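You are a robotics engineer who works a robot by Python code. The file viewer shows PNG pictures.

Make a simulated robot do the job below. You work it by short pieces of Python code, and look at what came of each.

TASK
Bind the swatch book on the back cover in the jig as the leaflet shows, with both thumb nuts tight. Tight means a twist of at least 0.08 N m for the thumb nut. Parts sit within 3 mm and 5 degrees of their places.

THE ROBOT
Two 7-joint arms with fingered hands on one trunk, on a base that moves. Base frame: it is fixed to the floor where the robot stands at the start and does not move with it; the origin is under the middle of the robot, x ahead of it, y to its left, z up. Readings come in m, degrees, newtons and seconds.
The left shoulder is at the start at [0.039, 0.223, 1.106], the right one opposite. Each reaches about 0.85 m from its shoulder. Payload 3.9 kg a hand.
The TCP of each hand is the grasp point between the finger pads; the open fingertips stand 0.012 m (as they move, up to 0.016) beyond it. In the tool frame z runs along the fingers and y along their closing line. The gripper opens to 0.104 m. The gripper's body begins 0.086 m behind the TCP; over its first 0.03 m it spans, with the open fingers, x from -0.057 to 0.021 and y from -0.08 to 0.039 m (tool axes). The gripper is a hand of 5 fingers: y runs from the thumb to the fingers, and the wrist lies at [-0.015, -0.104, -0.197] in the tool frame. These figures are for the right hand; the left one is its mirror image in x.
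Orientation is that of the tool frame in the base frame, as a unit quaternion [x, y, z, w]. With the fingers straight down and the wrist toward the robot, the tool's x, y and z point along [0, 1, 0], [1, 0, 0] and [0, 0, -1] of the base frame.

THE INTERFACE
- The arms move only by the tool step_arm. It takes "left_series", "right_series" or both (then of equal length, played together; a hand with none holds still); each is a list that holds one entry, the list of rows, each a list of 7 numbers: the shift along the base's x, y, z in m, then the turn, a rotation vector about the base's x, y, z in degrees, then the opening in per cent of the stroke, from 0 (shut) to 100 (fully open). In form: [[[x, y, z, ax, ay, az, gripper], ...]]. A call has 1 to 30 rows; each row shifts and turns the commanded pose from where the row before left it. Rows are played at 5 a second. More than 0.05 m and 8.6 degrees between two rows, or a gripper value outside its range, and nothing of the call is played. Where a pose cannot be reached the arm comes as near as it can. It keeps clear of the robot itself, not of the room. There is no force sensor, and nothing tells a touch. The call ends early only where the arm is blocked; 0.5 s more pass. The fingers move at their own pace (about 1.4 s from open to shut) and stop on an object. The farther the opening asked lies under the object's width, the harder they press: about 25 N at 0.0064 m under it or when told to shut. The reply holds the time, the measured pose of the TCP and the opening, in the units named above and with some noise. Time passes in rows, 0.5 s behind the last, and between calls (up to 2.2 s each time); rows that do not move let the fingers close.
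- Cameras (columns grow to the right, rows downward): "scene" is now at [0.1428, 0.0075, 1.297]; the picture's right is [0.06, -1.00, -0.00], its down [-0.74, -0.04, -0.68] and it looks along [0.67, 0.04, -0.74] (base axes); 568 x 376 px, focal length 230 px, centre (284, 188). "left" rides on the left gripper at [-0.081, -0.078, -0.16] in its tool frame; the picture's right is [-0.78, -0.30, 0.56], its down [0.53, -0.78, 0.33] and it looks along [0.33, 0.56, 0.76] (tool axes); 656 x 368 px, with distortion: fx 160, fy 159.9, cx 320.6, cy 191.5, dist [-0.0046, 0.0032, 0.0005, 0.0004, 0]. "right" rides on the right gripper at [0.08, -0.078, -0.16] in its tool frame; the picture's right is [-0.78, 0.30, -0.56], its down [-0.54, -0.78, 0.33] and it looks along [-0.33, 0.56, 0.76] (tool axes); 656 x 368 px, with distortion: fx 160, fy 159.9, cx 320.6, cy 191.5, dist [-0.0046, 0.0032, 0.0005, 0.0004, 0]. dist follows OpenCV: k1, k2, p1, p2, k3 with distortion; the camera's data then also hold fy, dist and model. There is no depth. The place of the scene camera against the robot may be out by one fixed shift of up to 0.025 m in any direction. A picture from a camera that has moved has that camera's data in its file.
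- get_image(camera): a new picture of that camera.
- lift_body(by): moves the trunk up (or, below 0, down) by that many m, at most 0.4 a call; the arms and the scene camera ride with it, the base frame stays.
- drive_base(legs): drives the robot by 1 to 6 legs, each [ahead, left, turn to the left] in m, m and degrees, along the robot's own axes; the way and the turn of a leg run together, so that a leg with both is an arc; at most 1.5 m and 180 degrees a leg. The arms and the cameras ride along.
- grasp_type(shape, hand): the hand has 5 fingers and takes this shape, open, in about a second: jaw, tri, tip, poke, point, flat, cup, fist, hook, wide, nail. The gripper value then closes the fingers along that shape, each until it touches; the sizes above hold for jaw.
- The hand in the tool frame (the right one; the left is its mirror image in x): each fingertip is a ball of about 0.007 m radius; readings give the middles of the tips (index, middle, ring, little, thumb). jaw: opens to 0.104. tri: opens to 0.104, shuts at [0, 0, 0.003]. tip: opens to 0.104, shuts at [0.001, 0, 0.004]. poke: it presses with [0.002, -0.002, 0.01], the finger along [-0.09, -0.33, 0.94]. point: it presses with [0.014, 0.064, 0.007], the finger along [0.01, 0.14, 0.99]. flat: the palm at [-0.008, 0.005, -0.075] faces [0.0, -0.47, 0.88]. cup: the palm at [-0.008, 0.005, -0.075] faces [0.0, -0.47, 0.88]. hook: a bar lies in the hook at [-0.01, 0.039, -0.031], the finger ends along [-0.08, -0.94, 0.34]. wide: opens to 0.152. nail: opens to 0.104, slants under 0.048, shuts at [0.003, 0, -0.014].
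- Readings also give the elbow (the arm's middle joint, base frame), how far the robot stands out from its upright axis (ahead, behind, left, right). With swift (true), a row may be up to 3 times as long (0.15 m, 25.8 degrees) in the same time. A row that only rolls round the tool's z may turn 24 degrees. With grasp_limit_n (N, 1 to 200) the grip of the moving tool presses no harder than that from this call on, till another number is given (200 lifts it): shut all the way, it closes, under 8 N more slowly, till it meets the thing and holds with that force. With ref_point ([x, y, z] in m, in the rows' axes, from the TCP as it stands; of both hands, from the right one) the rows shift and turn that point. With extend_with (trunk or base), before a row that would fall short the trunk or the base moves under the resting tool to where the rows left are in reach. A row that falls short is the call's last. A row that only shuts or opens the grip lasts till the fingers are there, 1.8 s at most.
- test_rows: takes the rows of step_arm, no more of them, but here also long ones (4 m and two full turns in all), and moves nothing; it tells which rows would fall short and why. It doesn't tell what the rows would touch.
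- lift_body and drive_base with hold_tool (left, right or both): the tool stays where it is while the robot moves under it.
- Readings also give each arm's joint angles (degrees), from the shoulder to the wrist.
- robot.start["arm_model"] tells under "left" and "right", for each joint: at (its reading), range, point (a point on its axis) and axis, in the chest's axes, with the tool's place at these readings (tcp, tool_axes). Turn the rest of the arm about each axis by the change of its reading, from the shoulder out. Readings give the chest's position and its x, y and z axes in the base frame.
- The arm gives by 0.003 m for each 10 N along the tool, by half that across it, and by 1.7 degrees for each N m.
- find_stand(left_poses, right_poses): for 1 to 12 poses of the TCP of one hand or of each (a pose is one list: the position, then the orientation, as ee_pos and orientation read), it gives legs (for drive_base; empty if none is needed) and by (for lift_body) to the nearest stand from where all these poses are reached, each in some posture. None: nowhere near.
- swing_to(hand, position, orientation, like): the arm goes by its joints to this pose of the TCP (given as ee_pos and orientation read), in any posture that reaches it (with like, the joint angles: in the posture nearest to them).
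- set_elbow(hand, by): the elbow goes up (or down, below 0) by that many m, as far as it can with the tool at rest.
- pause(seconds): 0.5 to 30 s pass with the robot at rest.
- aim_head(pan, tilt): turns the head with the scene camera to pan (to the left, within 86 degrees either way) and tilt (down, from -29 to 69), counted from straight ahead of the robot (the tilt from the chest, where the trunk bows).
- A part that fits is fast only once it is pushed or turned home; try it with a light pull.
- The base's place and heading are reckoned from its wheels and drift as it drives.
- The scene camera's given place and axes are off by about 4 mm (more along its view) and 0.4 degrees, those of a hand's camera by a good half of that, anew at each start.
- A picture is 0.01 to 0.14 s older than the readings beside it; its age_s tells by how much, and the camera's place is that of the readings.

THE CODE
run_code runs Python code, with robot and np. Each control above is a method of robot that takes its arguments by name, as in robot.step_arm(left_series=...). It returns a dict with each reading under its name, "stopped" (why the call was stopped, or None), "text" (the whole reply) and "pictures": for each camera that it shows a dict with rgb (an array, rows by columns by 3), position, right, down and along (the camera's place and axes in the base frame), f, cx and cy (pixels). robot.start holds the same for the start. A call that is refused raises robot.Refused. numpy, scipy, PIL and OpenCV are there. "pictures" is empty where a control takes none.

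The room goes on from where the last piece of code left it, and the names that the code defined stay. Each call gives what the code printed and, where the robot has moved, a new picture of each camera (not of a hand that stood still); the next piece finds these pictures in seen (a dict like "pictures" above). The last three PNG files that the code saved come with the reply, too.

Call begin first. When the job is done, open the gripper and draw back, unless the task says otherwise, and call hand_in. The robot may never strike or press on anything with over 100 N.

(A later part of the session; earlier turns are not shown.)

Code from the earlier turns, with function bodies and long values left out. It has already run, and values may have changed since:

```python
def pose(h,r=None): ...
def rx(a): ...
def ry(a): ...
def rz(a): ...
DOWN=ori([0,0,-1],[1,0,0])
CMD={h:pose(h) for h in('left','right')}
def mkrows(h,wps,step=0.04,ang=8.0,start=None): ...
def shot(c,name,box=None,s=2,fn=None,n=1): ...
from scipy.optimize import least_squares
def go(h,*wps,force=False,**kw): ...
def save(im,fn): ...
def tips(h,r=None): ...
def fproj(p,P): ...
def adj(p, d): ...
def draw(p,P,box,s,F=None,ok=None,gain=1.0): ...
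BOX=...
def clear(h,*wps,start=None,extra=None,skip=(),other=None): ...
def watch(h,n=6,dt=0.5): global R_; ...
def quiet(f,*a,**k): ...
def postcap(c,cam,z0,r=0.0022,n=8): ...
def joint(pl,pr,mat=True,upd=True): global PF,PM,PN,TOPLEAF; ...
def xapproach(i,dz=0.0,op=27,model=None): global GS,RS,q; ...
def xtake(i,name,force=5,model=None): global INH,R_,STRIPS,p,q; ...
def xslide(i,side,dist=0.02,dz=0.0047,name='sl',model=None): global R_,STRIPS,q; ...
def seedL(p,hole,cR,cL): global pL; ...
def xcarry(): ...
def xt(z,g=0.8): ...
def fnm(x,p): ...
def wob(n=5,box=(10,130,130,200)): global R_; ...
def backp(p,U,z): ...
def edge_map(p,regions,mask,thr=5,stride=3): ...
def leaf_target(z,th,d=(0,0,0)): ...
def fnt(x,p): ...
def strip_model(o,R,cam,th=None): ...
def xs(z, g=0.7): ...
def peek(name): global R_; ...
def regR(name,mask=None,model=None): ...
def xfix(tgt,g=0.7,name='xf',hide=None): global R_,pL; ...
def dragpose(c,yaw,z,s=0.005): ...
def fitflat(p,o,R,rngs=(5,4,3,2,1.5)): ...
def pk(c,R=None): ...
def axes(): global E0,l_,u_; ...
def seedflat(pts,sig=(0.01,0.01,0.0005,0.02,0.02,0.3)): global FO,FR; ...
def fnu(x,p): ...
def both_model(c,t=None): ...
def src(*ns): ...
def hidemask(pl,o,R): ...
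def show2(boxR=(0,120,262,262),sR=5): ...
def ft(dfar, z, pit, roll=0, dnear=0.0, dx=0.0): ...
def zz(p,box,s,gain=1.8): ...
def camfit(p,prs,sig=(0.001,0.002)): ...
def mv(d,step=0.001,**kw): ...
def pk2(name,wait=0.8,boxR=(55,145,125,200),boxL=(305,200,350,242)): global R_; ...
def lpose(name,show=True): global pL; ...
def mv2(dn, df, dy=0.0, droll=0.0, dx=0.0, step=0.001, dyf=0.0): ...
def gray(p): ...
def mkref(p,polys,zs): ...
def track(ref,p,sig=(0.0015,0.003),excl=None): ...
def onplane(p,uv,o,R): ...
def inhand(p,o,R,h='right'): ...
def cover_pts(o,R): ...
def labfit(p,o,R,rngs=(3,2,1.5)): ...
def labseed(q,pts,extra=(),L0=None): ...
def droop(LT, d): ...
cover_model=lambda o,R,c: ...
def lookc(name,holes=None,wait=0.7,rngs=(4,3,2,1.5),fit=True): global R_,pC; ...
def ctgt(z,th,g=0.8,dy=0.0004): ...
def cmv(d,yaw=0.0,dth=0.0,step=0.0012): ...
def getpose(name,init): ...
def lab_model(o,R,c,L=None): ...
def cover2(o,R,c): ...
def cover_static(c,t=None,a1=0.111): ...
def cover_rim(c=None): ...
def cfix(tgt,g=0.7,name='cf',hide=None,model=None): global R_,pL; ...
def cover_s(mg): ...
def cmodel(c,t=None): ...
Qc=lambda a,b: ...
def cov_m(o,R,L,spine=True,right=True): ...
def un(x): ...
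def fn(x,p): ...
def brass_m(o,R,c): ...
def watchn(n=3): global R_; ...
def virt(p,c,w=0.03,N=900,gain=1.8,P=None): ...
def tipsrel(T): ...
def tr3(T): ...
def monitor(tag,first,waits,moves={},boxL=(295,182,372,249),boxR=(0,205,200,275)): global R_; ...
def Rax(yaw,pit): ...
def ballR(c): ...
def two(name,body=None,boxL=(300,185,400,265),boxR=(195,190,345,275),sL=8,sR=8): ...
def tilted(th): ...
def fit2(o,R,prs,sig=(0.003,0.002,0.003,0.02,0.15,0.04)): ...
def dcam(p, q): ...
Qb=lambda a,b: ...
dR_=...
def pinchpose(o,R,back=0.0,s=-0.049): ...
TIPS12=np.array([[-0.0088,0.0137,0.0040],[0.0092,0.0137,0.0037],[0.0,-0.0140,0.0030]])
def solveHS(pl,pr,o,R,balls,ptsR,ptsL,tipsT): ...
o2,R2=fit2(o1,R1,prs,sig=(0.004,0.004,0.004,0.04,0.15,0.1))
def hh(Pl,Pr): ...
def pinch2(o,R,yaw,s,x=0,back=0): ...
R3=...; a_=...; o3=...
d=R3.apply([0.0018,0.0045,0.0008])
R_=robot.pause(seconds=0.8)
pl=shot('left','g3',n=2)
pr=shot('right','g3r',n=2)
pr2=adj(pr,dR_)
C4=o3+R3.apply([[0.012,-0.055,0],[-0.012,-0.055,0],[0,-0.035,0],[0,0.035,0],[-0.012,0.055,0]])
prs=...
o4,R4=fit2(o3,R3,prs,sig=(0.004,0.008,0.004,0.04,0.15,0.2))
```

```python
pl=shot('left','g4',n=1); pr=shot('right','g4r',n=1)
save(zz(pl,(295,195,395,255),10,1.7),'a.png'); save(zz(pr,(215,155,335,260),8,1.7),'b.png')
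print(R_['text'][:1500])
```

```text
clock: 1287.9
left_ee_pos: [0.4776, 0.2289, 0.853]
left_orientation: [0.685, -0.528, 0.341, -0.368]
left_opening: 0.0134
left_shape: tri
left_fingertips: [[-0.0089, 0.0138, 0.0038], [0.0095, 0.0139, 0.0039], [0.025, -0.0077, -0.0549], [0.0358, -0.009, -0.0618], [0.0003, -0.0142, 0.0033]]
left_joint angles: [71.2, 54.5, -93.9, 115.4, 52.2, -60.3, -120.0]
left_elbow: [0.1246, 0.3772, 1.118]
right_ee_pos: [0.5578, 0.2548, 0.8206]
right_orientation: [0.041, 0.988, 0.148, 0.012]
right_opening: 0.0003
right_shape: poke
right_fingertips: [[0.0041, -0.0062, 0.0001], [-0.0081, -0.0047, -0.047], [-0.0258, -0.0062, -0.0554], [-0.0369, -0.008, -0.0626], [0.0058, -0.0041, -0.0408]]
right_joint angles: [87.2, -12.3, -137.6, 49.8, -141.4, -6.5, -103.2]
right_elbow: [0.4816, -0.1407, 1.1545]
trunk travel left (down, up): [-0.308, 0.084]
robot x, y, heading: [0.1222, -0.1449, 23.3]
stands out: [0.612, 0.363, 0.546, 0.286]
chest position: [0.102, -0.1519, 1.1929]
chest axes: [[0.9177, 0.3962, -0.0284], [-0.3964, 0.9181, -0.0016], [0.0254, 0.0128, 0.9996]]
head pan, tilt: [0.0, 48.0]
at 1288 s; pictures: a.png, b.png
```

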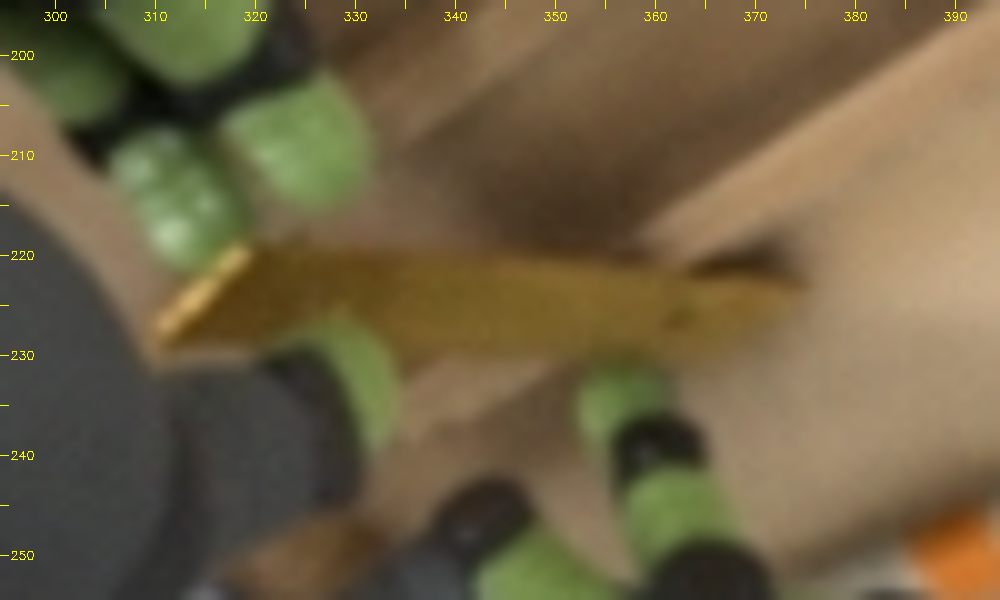

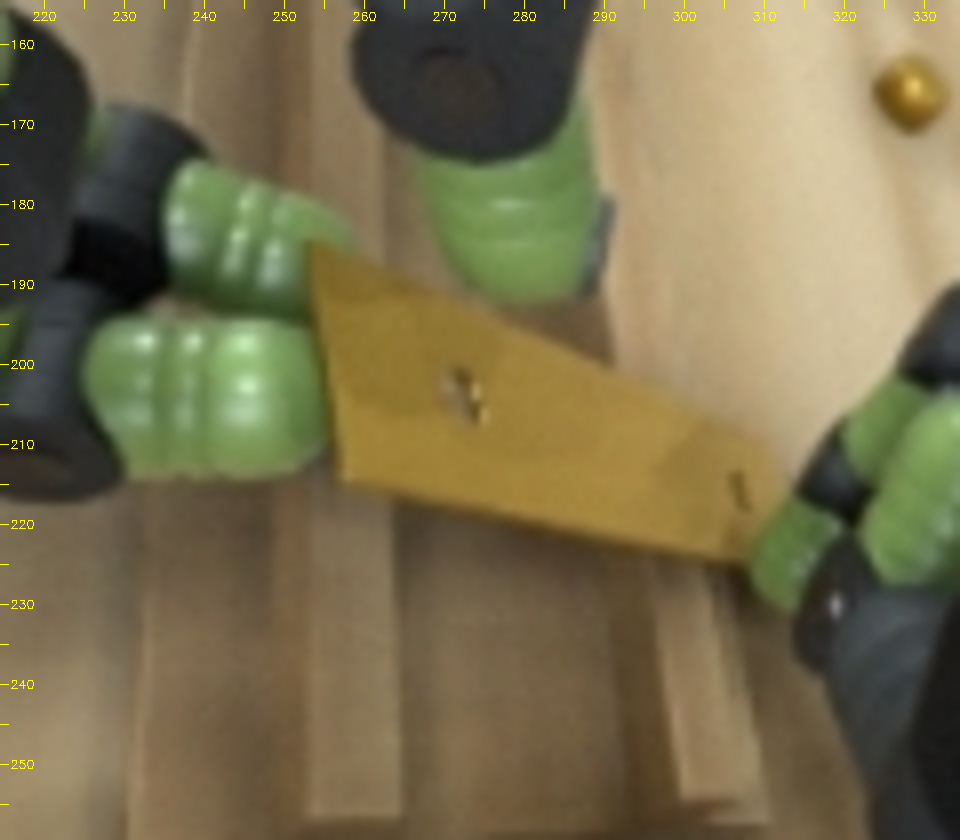

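```python
p0=CMD['right'][0]
go('right',(p0+[-0.003,-0.007,0.008],None,0,0.004),(p0+[-0.003,-0.007,0.022],None,0,0.005))
go('right',(None,None,100)); watch('right',2,0.5)
pl=shot('left','g5',n=2); pr=shot('right','g5r',n=2)
save(zz(pl,(295,195,395,255),10,1.7),'a.png'); save(zz(pr,(205,135,335,240),8,1.7),'b.png')
```

```text
right [0.5598 0.1767 0.8416] y [0.45  0.844 0.292] z [ 0.148  0.252 -0.956] op 0.0003 poke [90.9, -9.7, -135.6, 55.9, -141.2, -4.3, -103.7]
   err mm [-1.4  0.6 -0.1] deg [-0.4 -0.6 -0.3]
right [0.5597 0.1769 0.8414] y [0.45  0.844 0.292] z [ 0.148  0.252 -0.956] op 0.0003 poke [90.9, -9.7, -135.7, 55.9, -141.2, -4.3, -103.7]
   err mm [-1.5  0.8 -0.3] deg [-0.4 -0.6 -0.3]
[  3.8  -1.5   2.6  -8.1  -4.7 -47.    5.8  -4.1 -40.8] 0.0003
[  3.8  -1.5   2.6  -8.1  -4.7 -47.    5.8  -4.1 -40.8] 0.0003
at 1296 s; pictures: scene, right, a.png, b.png
```

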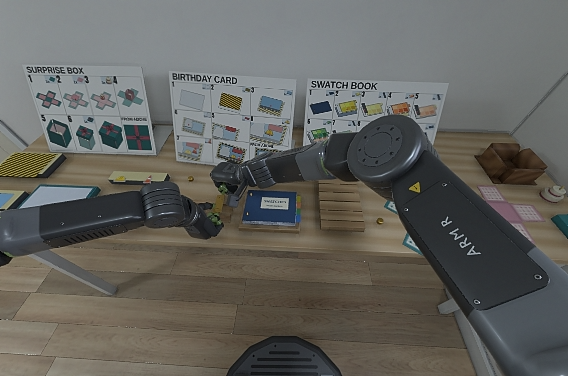

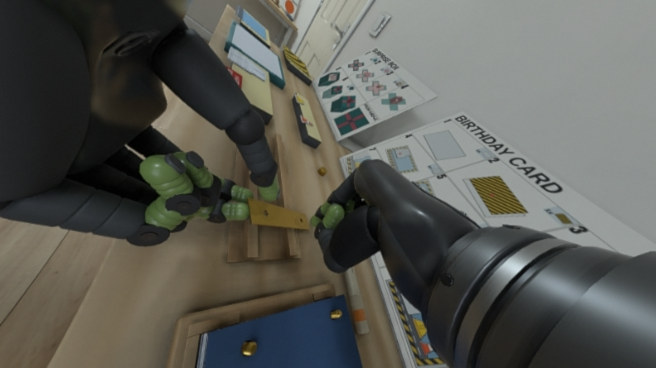

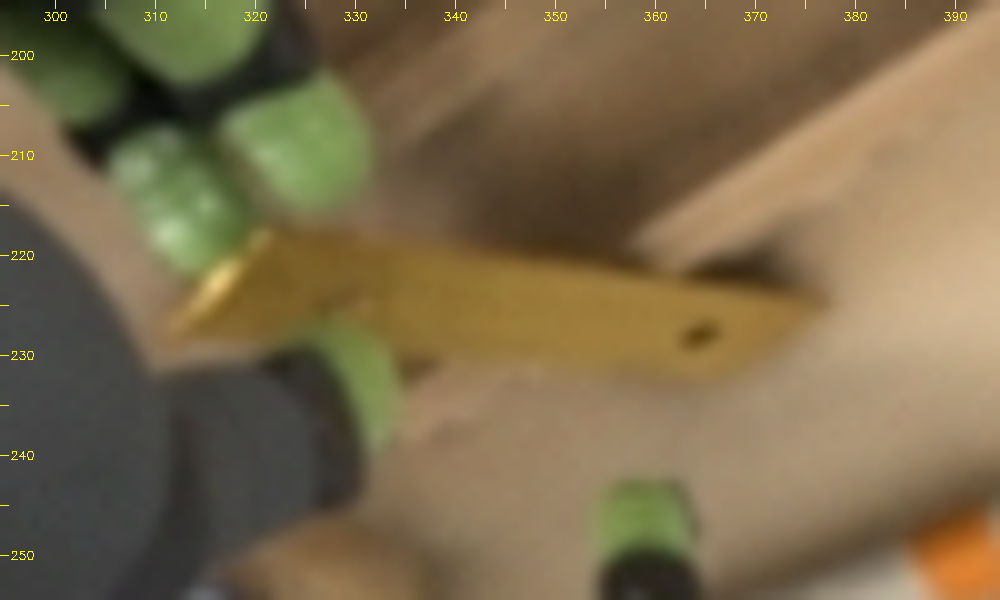

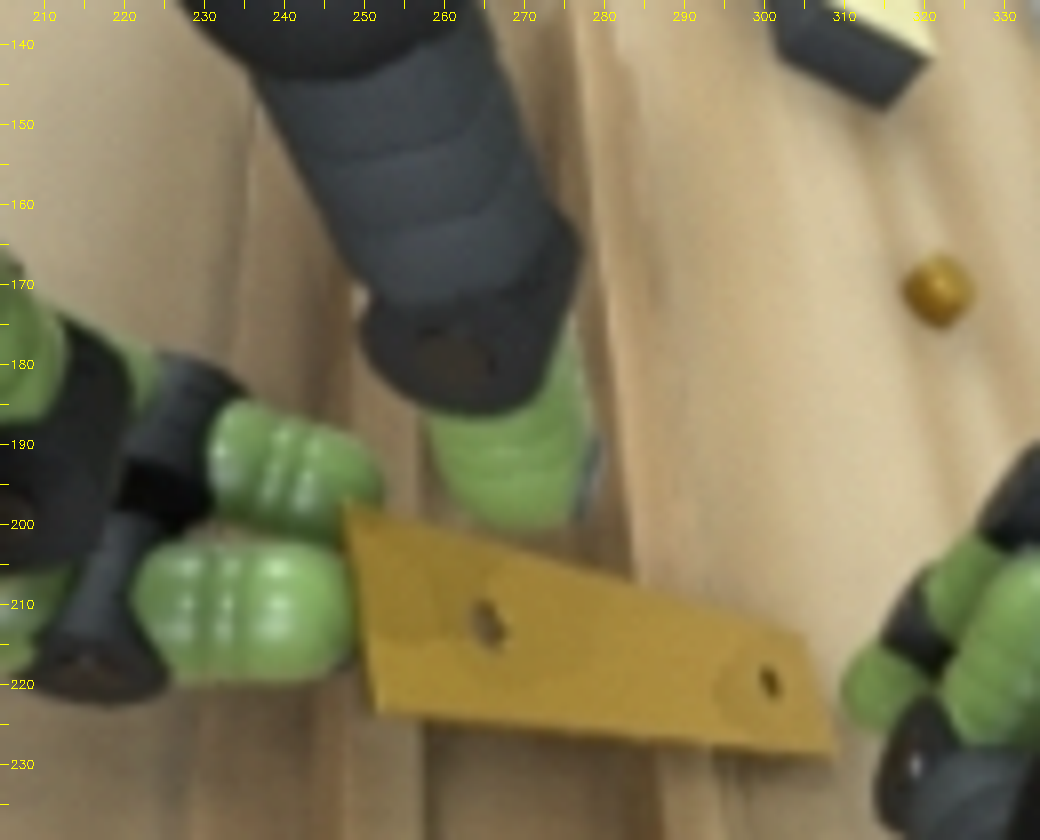

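```python
pr2=adj(pr,dR_)
ptsR=[([-0.012,-0.055,0],(247.8,197.5)),([0.012,-0.055,0],(251.5,223.3)),([-0.012,0.055,0],(305,214)),([0.012,0.055,0],(309,228.5)),([0,-0.035,0],(265.3,212.3)),([0,0.035,0],(300.7,219.7))]
ptsL=[([-0.012,-0.055,0],(321.3,217.5)),([0.012,-0.055,0],(311,228)),([-0.012,0.055,0],(377.3,224.3)),([0.012,0.055,0],(367,232.5)),([0,0.035,0],(364.3,228))]
o5,R5=fit2(o4,R4,[(pr2,Q,U) for Q,U in ptsR]+[(pl,Q,U) for Q,U in ptsL],sig=(0.004,0.008,0.004,0.1,0.15,0.2))
print(R5.inv().apply(tips('left')[[0,1,4]]-o5).round(4), fproj(pr2,tips('left')[[0,1,4]]))
(a_,B_),(o5b,R5b)=solveHS(pl,pr2,o5,R5,[(244,195),(241.3,211),(269,192.5)],ptsR,ptsL,TIPS12)
print(o5+R5.apply([[-0.012,0.055,-0.0015],[0.012,0.055,-0.0015]]))
```

```text
res [-0.1 -0.7  0.6 -0.3 -0.6 -1.2  0.6  0.7  0.5  1.1 -0.6  0.  -0.8 -0.3  0.3 -0.7  0.2  1.   0.1 -0.2 -0.8 -0.4]
centre [0.5282 0.1874 0.8237] pitch 24.2 yaw 9.3 roll -3.8 near end [0.4787 0.1793 0.8463]
[[-0.019  -0.0496 -0.008 ]
 [-0.0017 -0.056  -0.0082]
 [-0.0094 -0.0508  0.0199]] [[244.5697 195.2669]
 [241.186  211.3834]
 [269.5817 191.5567]]
res [-0.1  0.7 -1.1  0.2 -0.8 -1.3  0.  -0.8  0.7 -0.4 -0.5 -1.   0.6  1.   0.6  1.1 -0.5  0.2 -1.1 -0.5 -0.1 -0.7  0.6  0.8  0.3 -0.2 -0.6 -0.5] [ 0.   0.6  1.8  0.3  0.9  0.6  0.  -0.1  0.  -0.4  0.9 -1.4]
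tips in strip frame [[-18.6, -50.2, -8.4], [-1.9, -56.8, -8.4], [-9.6, -51.7, 19.3]]
[[0.5755 0.2074 0.8006]
 [0.5787 0.1836 0.799 ]]
at 1296 s; pictures: none, as the robot has not moved
```

```python
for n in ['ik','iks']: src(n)
tipR=np.array([0.0038,-0.0015,0.0026])
pin=o5+R5.apply([0,0.042,0.007])
print(pin)
PL=pinch2(o5,R5,-14,-0.047)
print(PL[0], hh(PL,pose('right')))
for yw,pt,rl in [(62,-17,0),(70,-17,0),(78,-17,0),(70,-25,0),(78,-25,0),(86,-25,0),(78,-33,0),(70,-25,10),(70,-25,-10),(62,-25,0),(62,-33,0),(62,-25,-10),(62,-25,10)]:
    Rr=rz(yw)*ry(pt)*rx(rl)*DOWN; Pr=(pin-Rr.apply(tipR),Rr)
    rows,_,_=mkrows('right',[(Pr[0]+[0,0,0.02],Rr),Pr])
    t=robot.test_rows(right_series=[rows])['text'].split('\n')[0]
    print(yw,pt,rl,hh(PL,Pr)[:2],{k:v[0] for k,v in quiet(clear,'right',Pr,start=Pr).items() if v[0]<0.03},t[:110])
```

```text
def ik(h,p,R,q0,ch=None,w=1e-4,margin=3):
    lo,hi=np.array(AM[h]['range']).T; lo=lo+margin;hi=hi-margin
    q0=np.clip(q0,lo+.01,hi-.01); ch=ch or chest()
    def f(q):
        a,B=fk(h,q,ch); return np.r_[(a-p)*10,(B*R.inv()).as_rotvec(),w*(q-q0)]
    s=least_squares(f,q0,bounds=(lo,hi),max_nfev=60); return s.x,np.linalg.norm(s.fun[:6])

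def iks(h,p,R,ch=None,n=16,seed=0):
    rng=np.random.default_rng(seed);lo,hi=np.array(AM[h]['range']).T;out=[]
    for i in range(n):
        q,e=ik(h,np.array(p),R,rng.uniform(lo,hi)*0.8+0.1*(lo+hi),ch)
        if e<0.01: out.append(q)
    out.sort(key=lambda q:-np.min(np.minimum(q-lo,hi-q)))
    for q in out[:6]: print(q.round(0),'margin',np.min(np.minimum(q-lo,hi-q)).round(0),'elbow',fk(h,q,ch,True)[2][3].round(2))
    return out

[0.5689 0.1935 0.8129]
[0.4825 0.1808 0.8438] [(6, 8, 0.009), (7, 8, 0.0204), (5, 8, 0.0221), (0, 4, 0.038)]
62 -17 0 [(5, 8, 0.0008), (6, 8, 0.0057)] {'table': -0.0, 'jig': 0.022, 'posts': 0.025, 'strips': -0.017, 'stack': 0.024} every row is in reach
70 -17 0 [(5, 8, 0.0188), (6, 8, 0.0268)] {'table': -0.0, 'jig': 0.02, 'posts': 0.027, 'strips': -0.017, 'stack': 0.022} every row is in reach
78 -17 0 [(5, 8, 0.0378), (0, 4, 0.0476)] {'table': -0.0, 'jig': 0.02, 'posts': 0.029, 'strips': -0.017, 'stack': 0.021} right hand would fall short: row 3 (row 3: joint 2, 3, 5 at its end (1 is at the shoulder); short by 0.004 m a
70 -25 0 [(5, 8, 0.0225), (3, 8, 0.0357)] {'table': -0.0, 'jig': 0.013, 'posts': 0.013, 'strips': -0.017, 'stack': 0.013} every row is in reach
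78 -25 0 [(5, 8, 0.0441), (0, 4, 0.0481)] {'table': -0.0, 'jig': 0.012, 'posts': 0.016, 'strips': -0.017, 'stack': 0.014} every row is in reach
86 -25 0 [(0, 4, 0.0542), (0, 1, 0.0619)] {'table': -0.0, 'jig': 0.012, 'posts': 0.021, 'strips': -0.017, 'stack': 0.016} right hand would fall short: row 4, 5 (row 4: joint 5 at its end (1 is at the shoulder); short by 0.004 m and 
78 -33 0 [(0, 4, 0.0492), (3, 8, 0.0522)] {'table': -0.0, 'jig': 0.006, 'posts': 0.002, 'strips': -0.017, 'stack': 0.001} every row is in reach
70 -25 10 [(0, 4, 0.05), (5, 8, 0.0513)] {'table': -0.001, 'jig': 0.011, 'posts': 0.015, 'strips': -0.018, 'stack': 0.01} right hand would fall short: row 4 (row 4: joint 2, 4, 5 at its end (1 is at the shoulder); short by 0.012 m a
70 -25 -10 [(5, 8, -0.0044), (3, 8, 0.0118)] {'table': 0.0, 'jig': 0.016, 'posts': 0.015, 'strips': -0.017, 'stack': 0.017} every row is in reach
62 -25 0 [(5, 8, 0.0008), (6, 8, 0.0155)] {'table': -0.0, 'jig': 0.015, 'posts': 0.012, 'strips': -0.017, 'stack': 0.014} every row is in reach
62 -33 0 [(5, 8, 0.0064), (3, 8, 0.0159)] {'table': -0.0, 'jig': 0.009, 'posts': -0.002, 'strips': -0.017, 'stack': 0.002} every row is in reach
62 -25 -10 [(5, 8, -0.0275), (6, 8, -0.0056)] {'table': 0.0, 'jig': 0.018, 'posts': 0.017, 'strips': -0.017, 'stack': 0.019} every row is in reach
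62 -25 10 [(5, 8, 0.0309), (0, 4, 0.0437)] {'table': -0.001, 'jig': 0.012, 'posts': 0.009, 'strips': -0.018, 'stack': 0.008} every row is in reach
at 1296 s; pictures: scene
```

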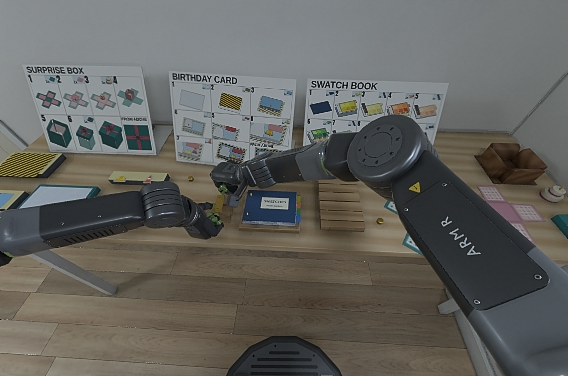

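```python
Rp=rz(72)*ry(-20)*DOWN
pin=o5+R5.apply([0,0.040,0.007])
Pr=(pin-Rp.apply(tipR),Rp); print(hh(PL,Pr))
go('right',(Pr[0]+[0,0,0.022],Rp,100,0.008),(Pr[0]+[0,0,0.007],Rp,100,0.005),ang=3); R_=robot.pause(seconds=0.6)
pl=shot('left','g6',n=2); pr=shot('right','g6r',n=2); pr2=adj(pr,dR_)
CS=np.array([[-0.012,-0.055,0],[0.012,-0.055,0],[-0.012,0.055,0],[0.012,0.055,0],[0,-0.035,0],[0,0.035,0]])
save(draw(pl,np.vstack([o5+R5.apply(CS),tips('right')[:1]]),(295,195,395,255),10,gain=1.7),'a.png'); save(draw(pr2,np.vstack([o5+R5.apply(CS),tips('right')[:1]]),(205,135,335,250),8,gain=1.7),'b.png')
print(R5.inv().apply(tips('right')[0]-o5).round(4),tips('right')[0]-pin)
```

```text
[(5, 8, 0.0245), (6, 8, 0.0353), (0, 4, 0.0418), (3, 8, 0.0428)]
right [0.5698 0.1933 0.8228] y [0.286 0.895 0.342] z [ 0.115  0.323 -0.939] op 0.0003 poke [80.8, -13.5, -132.6, 35.2, -163.2, -22.8, -93.3]
   err mm [-1.1  0.7 -0.8] deg [-0.2 -0.6  0.1]
[-0.0013  0.0367  0.0122] [-0.001   0.0008  0.0062]
at 1298 s; pictures: scene, right, a.png, b.png
```

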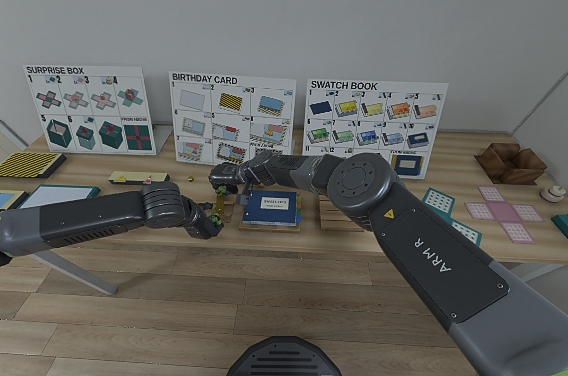

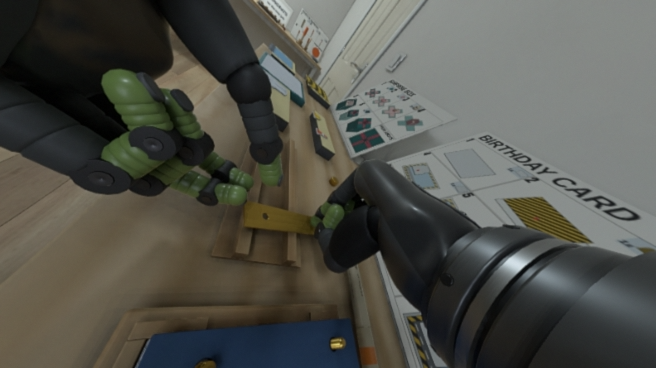

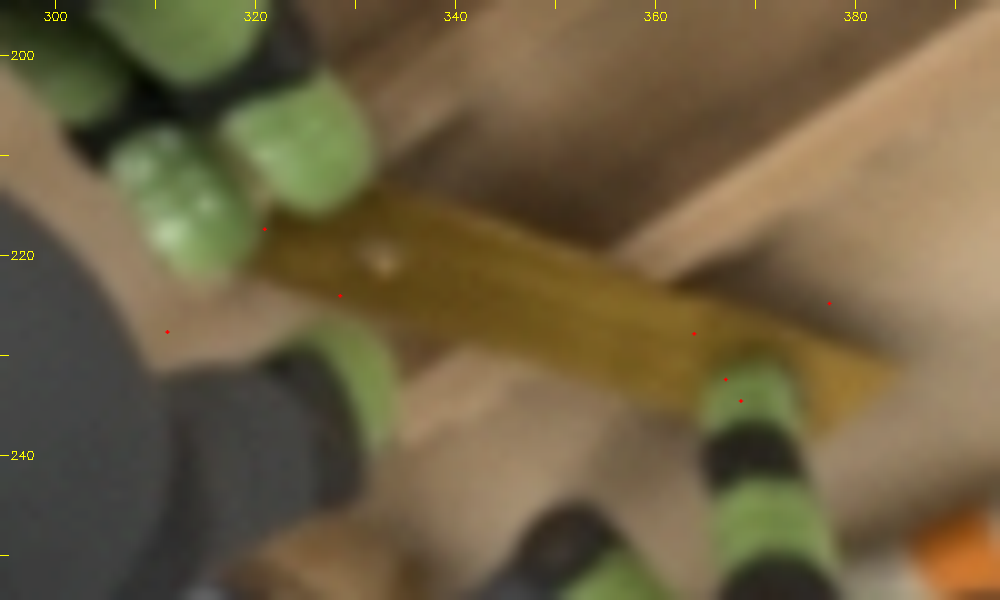

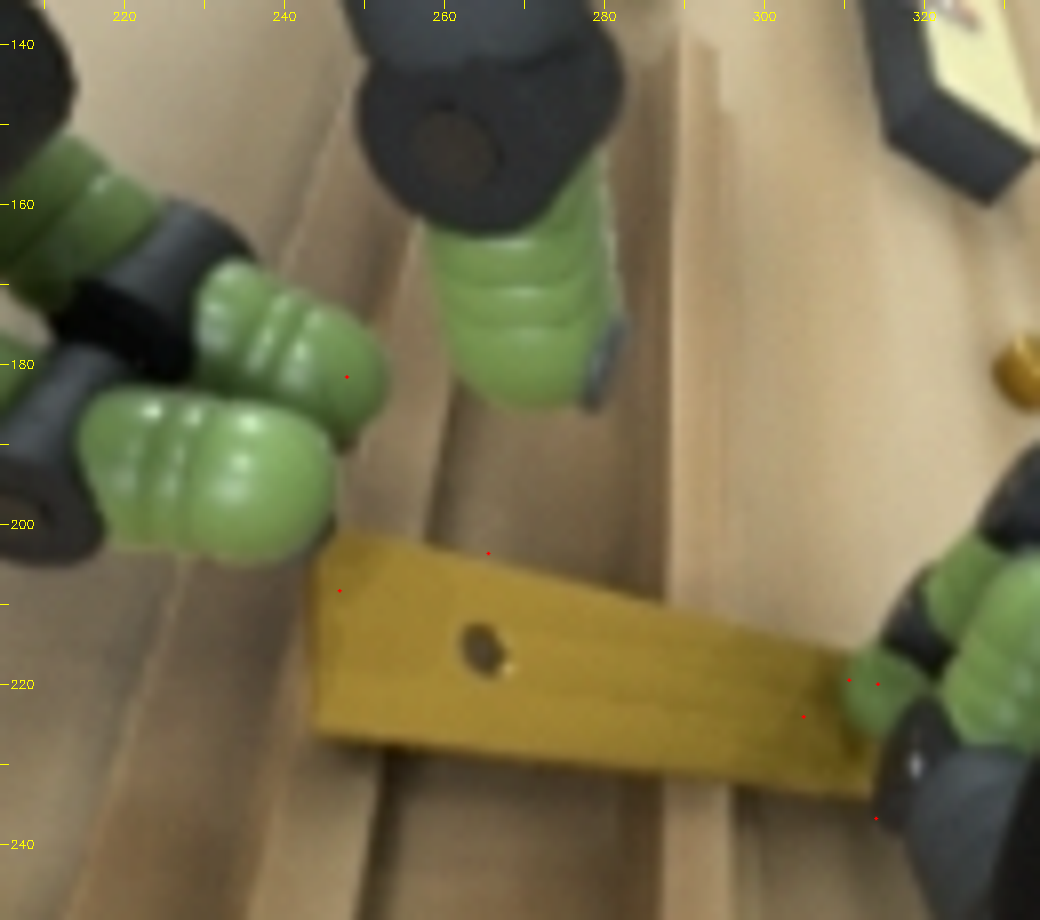

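```python
ptsR=[([-0.012,-0.055,0],(243.8,200.3)),([0.012,-0.055,0],(243.6,226)),([0,-0.035,0],(264.7,215.7))]
ptsL=[([-0.012,0.055,0],(385.5,232.3)),([0,-0.035,0],(332.5,220.3)),([0.012,-0.055,0],(318.5,222))]
Ri=rz(9)*ry(10)*rz(-90)
o6,R6=fit2(np.array([0.531,0.187,0.82]),Ri,[(pr2,Q,U) for Q,U in ptsR]+[(pl,Q,U) for Q,U in ptsL],sig=(0.01,0.008,0.006,0.1,0.3,0.2))
print(R6.inv().apply(tips('left')[[0,1,4]]-o6).round(4),R6.inv().apply(tips('right')[0]-o6).round(4))
save(draw(pl,np.vstack([o6+R6.apply(CS),tips('right')[:1]]),(295,195,395,255),10,gain=1.7),'a.png'); save(draw(pr2,np.vstack([o6+R6.apply(CS),tips('right')[:1]]),(205,165,335,280),8,gain=1.7),'b.png')
print(R_['right_fingertips'][0])
```

```text
res [ 0.   0.1  2.8 -0.3  1.6  0.1  0.1 -0.  -0.7 -1.8 -5.5 -3.5]
centre [0.5381 0.1877 0.8181] pitch 7.8 yaw 11.2 roll -1.4 near end [0.4846 0.1771 0.8256]
[[-0.023  -0.0592  0.0115]
 [-0.0061 -0.0663  0.0122]
 [-0.0118 -0.053   0.038 ]] [-0.0009  0.0283  0.0056]
[0.0038, -0.0015, 0.0026]
at 1298 s; pictures: a.png, b.png
```

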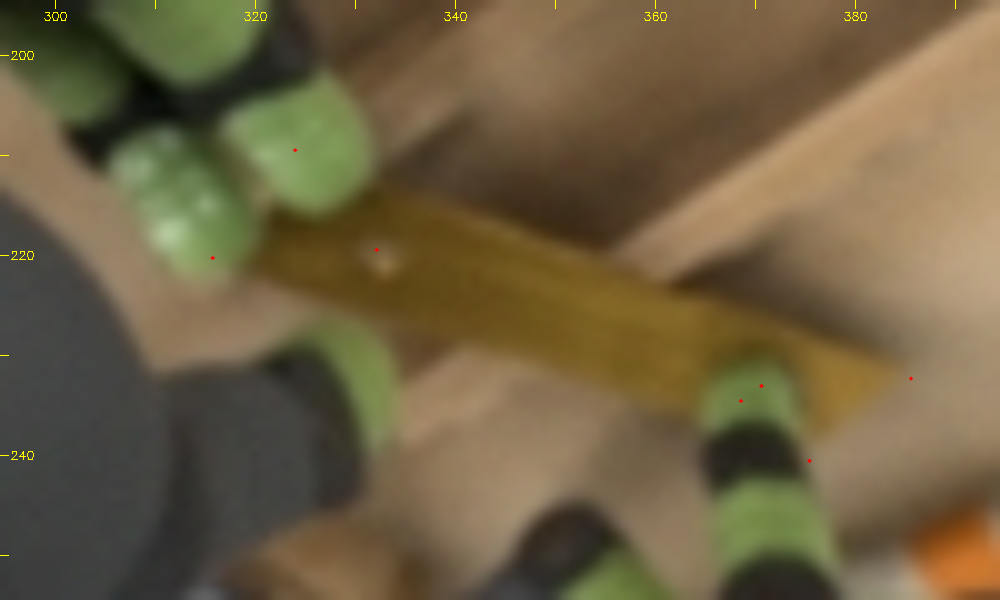

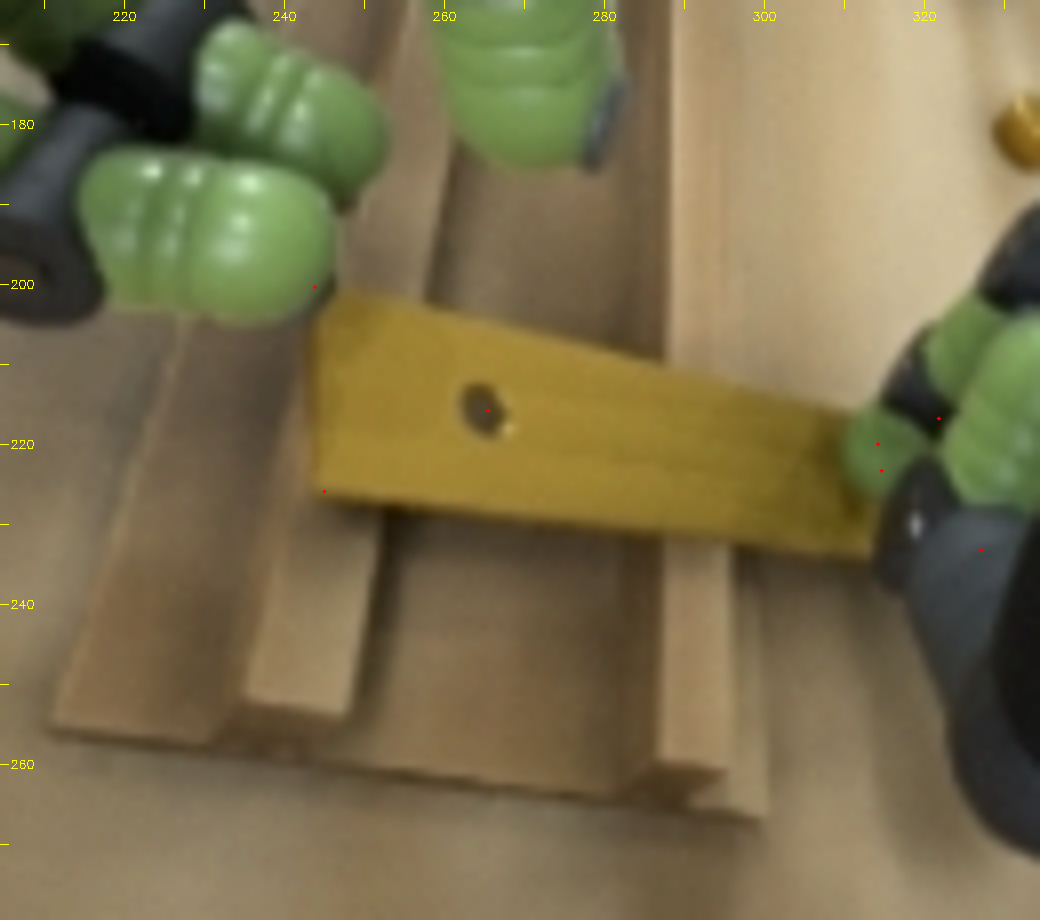

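```python
p0=CMD['right'][0]
go('right',(p0+[0,0,0.006],None,100,0.0015),(p0+[0,0,0.02],None,100,0.005))
pL0,RL0=CMD['left']
go('left',(pL0+[-0.035,0.012,0.022],None,12,0.008)); R_=robot.pause(seconds=0.6)
pl=shot('left','g7',n=2); pr=shot('right','g7r',n=2); pr2=adj(pr,dR_)
save(zz(pl,(295,175,405,255),9,1.7),'a.png'); save(zz(pr,(205,165,335,280),8,1.7),'b.png')
```

```text
right [0.5707 0.1942 0.8435] y [0.285 0.894 0.345] z [ 0.118  0.324 -0.939] op 0.0003 poke [84.5, -12.3, -132.5, 39.9, -162.6, -21.1, -92.1]
   err mm [-0.2  1.7 -0.1] deg [-0.1 -0.7  0.1]
left [0.4447 0.2016 0.8756] y [-0.502  0.03  -0.865] z [ 0.843 -0.208 -0.496] op 0.0134 tri [71.9, 60.3, -93.4, 124.3, 51.8, -63.0, -118.0]
   err mm [-0.5  2.2  0.7] deg [0.1 0.3 0.1]
at 1302 s; pictures: scene, right, left, a.png, b.png
```

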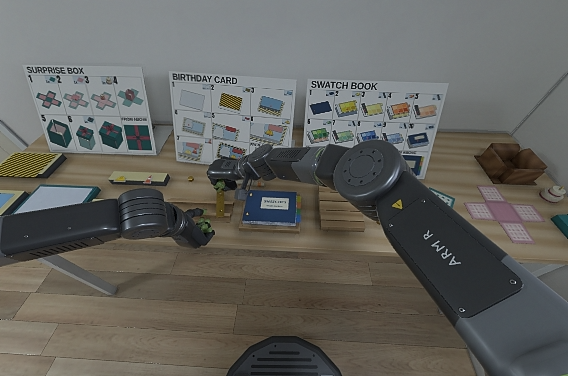

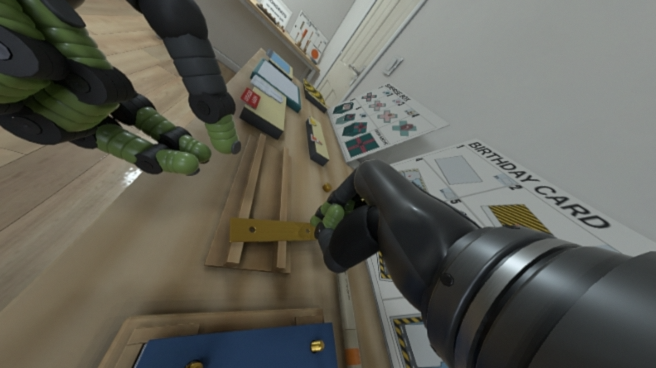

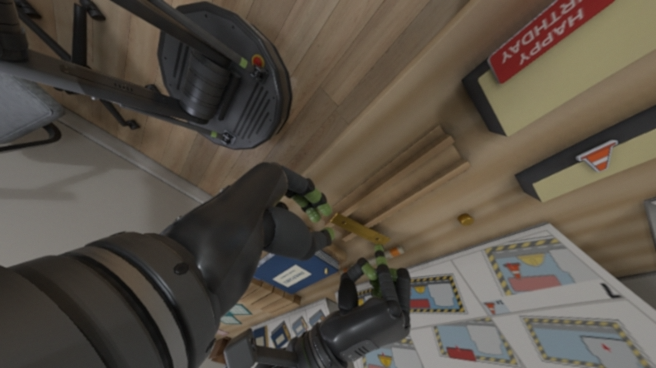

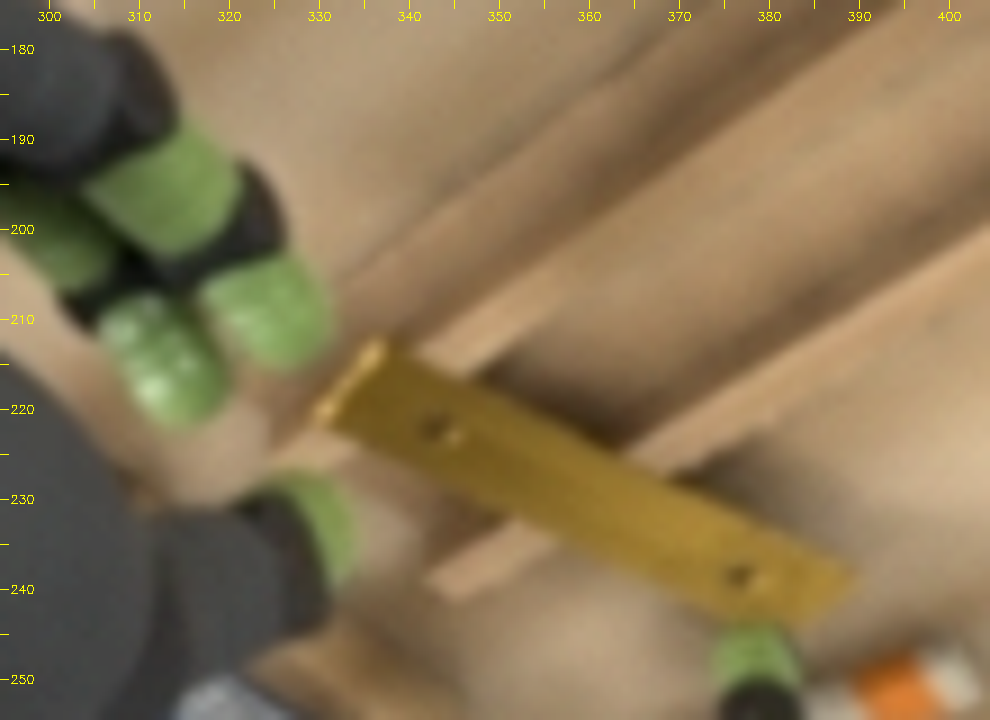

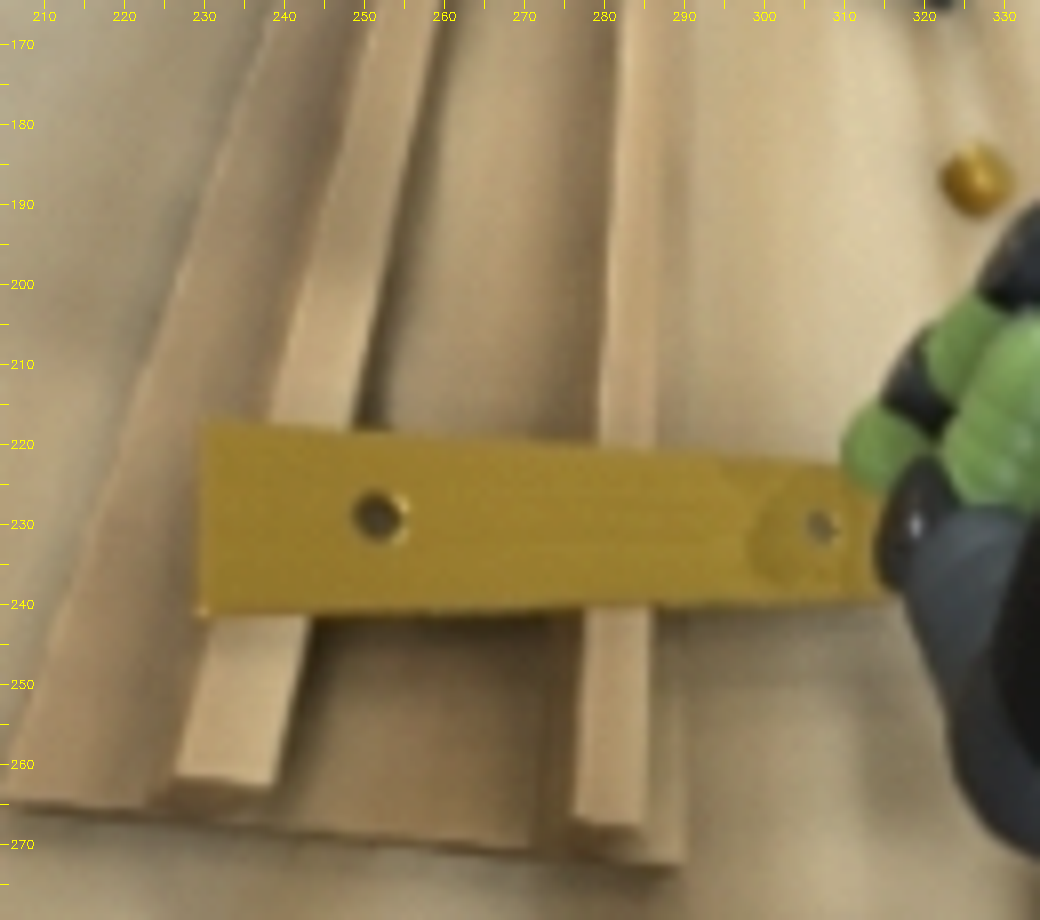

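```python
ptsR=[([-0.012,-0.055,0],(229.8,217)),([0.012,-0.055,0],(229.3,241.3)),([0,-0.035,0],(251.7,229.2)),([0,0.035,0],(307,230.4))]
ptsL=[([-0.012,-0.055,0],(337.3,212)),([0.012,-0.055,0],(329.3,221.7)),([0,-0.035,0],(343.3,222.3)),([0,0.035,0],(377,238.7)),([-0.012,0.055,0],(390,238.5))]
o7,R7=fit2(np.array([0.538,0.187,0.818]),rz(11)*rz(-90),[(pr2,Q,U) for Q,U in ptsR]+[(pl,Q,U) for Q,U in ptsL],sig=(0.01,0.008,0.002,0.01,0.01,0.2))
print(onplane(pr2,(251.7,229.2),0.818),onplane(pr2,(307,230.4),0.818))
print('rails',[onplane(pr2,u,0.8164).round(4) for u in [(226.3,261),(238.8,262.5),(276.3,266.7),(285,267.8),(238,217),(248.5,217.5),(279.3,219.5),(286.3,220)]])
print(BOX.keys())
for tgt in [(0.602,0.198),(0.582,0.196),(0.478,0.155),(0.478,0.178)]:
  for yw,pt in [(72,-20),(62,-17),(50,-17)]:
    Rr=rz(yw)*ry(pt)*DOWN; Pr=(np.r_[tgt,0.8172]-Rr.apply(tipR),Rr)
    rows,_,_=mkrows('right',[(Pr[0]+[0,0,0.025],Rr),Pr])
    t=robot.test_rows(right_series=[rows])['text'].split('\n')[0]
    print(tgt,yw,pt,hh(pose('left'),Pr)[:1],{k:v[0] for k,v in quiet(clear,'right',Pr,start=Pr).items() if v[0]<0.03},t[:110])
```

```text
res [ 0.3 -0.1  0.7 -0.2  0.4 -0.2 -0.8 -0.  -0.9  0.5 -0.4 -0.5 -0.4 -0.7 -0.9 -0.7  0.6  1. ]
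centre [0.5379 0.1865 0.8161] pitch -0.2 yaw 10.3 roll 0.1 near end [0.4838 0.1768 0.8158]
Traceback (most recent call last):
  File "code328", line 5, in <module>
    print(onplane(pr2,(251.7,229.2),0.818),onplane(pr2,(307,230.4),0.818))
          ~~~~~~~^^^^^^^^^^^^^^^^^^^^^^^^^
TypeError: onplane() missing 1 required positional argument: 'R'
at 1302 s; pictures: none, as the robot has not moved
```

```python
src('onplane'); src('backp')
def onz(p,uv,z):
    return np.array(backp(p,[uv],z)).ravel() if False else _onz(p,uv,z)
def _onz(p,uv,z):
    def f(x): return fproj(p,[[x[0],x[1],z]])[0]-uv
    x0=p['position']+p['along']*0.2
    s=least_squares(f,x0[:2],x_scale=1e-3); return np.r_[s.x,z]
print(onz(pr2,(251.7,229.2),0.818),onz(pr2,(307,230.4),0.818))
print('rails',[onz(pr2,u,0.8164).round(4) for u in [(226.3,261),(238.8,262.5),(276.3,266.7),(285,267.8),(238,217),(248.5,217.5),(279.3,219.5),(286.3,220)]])
print(BOX.keys())
for tgt in [(0.602,0.198),(0.582,0.196),(0.478,0.155),(0.478,0.178)]:
  for yw,pt in [(72,-20),(62,-17),(50,-17)]:
    Rr=rz(yw)*ry(pt)*DOWN; Pr=(np.r_[tgt,0.8172]-Rr.apply(tipR),Rr)
    rows,_,_=mkrows('right',[(Pr[0]+[0,0,0.025],Rr),Pr])
    t=robot.test_rows(right_series=[rows])['text'].split('\n')[0]
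    print(tgt,yw,pt,hh(pose('left'),Pr)[:1],{k:v[0] for k,v in quiet(clear,'right',Pr,start=Pr).items() if v[0]<0.03},t[:110])
```

```text
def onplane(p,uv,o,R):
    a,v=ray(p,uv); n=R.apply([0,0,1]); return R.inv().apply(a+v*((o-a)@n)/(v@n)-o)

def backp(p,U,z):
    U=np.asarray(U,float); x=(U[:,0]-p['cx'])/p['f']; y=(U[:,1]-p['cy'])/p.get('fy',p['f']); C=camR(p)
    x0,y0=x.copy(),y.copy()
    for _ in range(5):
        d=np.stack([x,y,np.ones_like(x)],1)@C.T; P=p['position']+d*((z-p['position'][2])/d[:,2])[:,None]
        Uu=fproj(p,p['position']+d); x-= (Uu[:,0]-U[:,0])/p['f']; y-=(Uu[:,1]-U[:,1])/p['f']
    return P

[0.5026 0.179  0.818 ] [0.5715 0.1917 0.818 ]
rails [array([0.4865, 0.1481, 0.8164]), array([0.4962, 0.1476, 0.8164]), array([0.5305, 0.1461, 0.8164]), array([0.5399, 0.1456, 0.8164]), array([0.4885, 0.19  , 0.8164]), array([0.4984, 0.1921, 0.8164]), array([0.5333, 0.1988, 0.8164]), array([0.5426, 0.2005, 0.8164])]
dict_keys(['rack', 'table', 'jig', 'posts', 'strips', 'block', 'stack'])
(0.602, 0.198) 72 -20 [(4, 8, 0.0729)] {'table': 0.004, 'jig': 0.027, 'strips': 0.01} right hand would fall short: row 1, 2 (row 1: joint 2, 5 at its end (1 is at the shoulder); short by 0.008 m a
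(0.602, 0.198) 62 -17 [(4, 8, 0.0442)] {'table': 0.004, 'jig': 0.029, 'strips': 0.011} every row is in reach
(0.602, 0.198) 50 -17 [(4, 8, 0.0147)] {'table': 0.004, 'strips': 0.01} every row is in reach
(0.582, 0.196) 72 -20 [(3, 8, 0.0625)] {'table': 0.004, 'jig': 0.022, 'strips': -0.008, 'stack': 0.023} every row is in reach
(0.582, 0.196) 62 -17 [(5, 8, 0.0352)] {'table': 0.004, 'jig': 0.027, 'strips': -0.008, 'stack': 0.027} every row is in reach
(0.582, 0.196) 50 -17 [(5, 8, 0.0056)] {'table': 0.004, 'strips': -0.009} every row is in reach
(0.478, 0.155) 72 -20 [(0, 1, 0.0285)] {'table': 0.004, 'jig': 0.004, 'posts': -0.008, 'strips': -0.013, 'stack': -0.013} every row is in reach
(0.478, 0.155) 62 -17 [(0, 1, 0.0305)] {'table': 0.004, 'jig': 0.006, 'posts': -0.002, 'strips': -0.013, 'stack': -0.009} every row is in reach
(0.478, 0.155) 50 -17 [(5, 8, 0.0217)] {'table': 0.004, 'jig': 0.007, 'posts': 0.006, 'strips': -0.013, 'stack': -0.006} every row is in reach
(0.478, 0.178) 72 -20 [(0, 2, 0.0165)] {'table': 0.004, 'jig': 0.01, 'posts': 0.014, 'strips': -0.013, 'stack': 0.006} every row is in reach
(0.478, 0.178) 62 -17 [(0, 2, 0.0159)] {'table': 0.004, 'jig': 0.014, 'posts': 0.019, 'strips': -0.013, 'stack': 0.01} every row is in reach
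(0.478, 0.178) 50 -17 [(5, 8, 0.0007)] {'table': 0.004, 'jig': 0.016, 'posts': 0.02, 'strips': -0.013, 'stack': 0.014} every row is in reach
at 1302 s; pictures: scene
```

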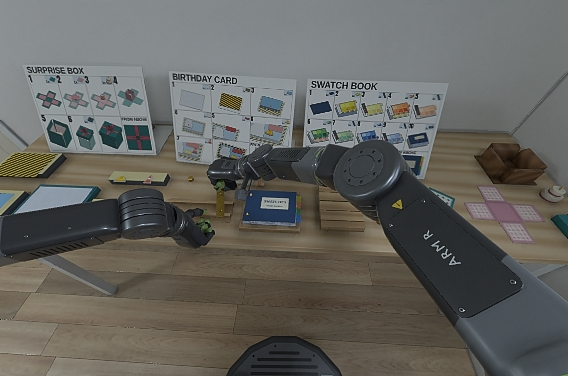

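```python
Rp=rz(62)*ry(-17)*DOWN
def BR(c): return (np.array(c)-Rp.apply(tipR),Rp,100)
corr=np.array([0.001,-0.0007,0.0003])
go('right',BR(np.array([0.603,0.1975,0.84])+corr)+(0.01,),BR(np.array([0.603,0.1975,0.8172])+corr)+(0.005,),ang=3); R_=robot.pause(seconds=0.5)
print(tips('right')[0])
pl=shot('left','g8',n=1); save(zz(pl,(315,195,425,275),9,1.7),'a.png')
go('right',BR(np.array([0.598,0.1966,0.8172])+corr)+(0.002,),BR(np.array([0.589,0.1915,0.8172])+corr)+(0.002,)); R_=robot.pause(seconds=0.5)
print(tips('right')[0])
pl=shot('left','g9',n=1); pr=shot('right','g9r',n=1); pr2=adj(pr,dR_)
save(zz(pl,(315,195,425,275),9,1.7),'b.png'); save(zz(pr,(185,155,335,270),7,1.7),'c.png')
```

```text
right [0.6064 0.1951 0.8205] y [0.446 0.845 0.295] z [ 0.147  0.256 -0.955] op 0.0003 poke [76.4, -22.7, -146.5, 15.9, -162.8, -25.0, -75.4]
   err mm [-1.3 -0.5  0.1] deg [-0.1 -0.6 -0. ]
[0.6028 0.1962 0.8174]
right [0.5919 0.1902 0.8224] y [0.447 0.845 0.294] z [ 0.15   0.253 -0.956] op 0.0003 poke [82.5, -17.2, -140.4, 33.4, -160.9, -15.7, -81.8]
   err mm [-1.8  0.6  2. ] deg [-0.3 -0.7 -0.2]
[0.5884 0.1912 0.8195]
at 1308 s; pictures: scene, right, a.png, b.png, c.png
```

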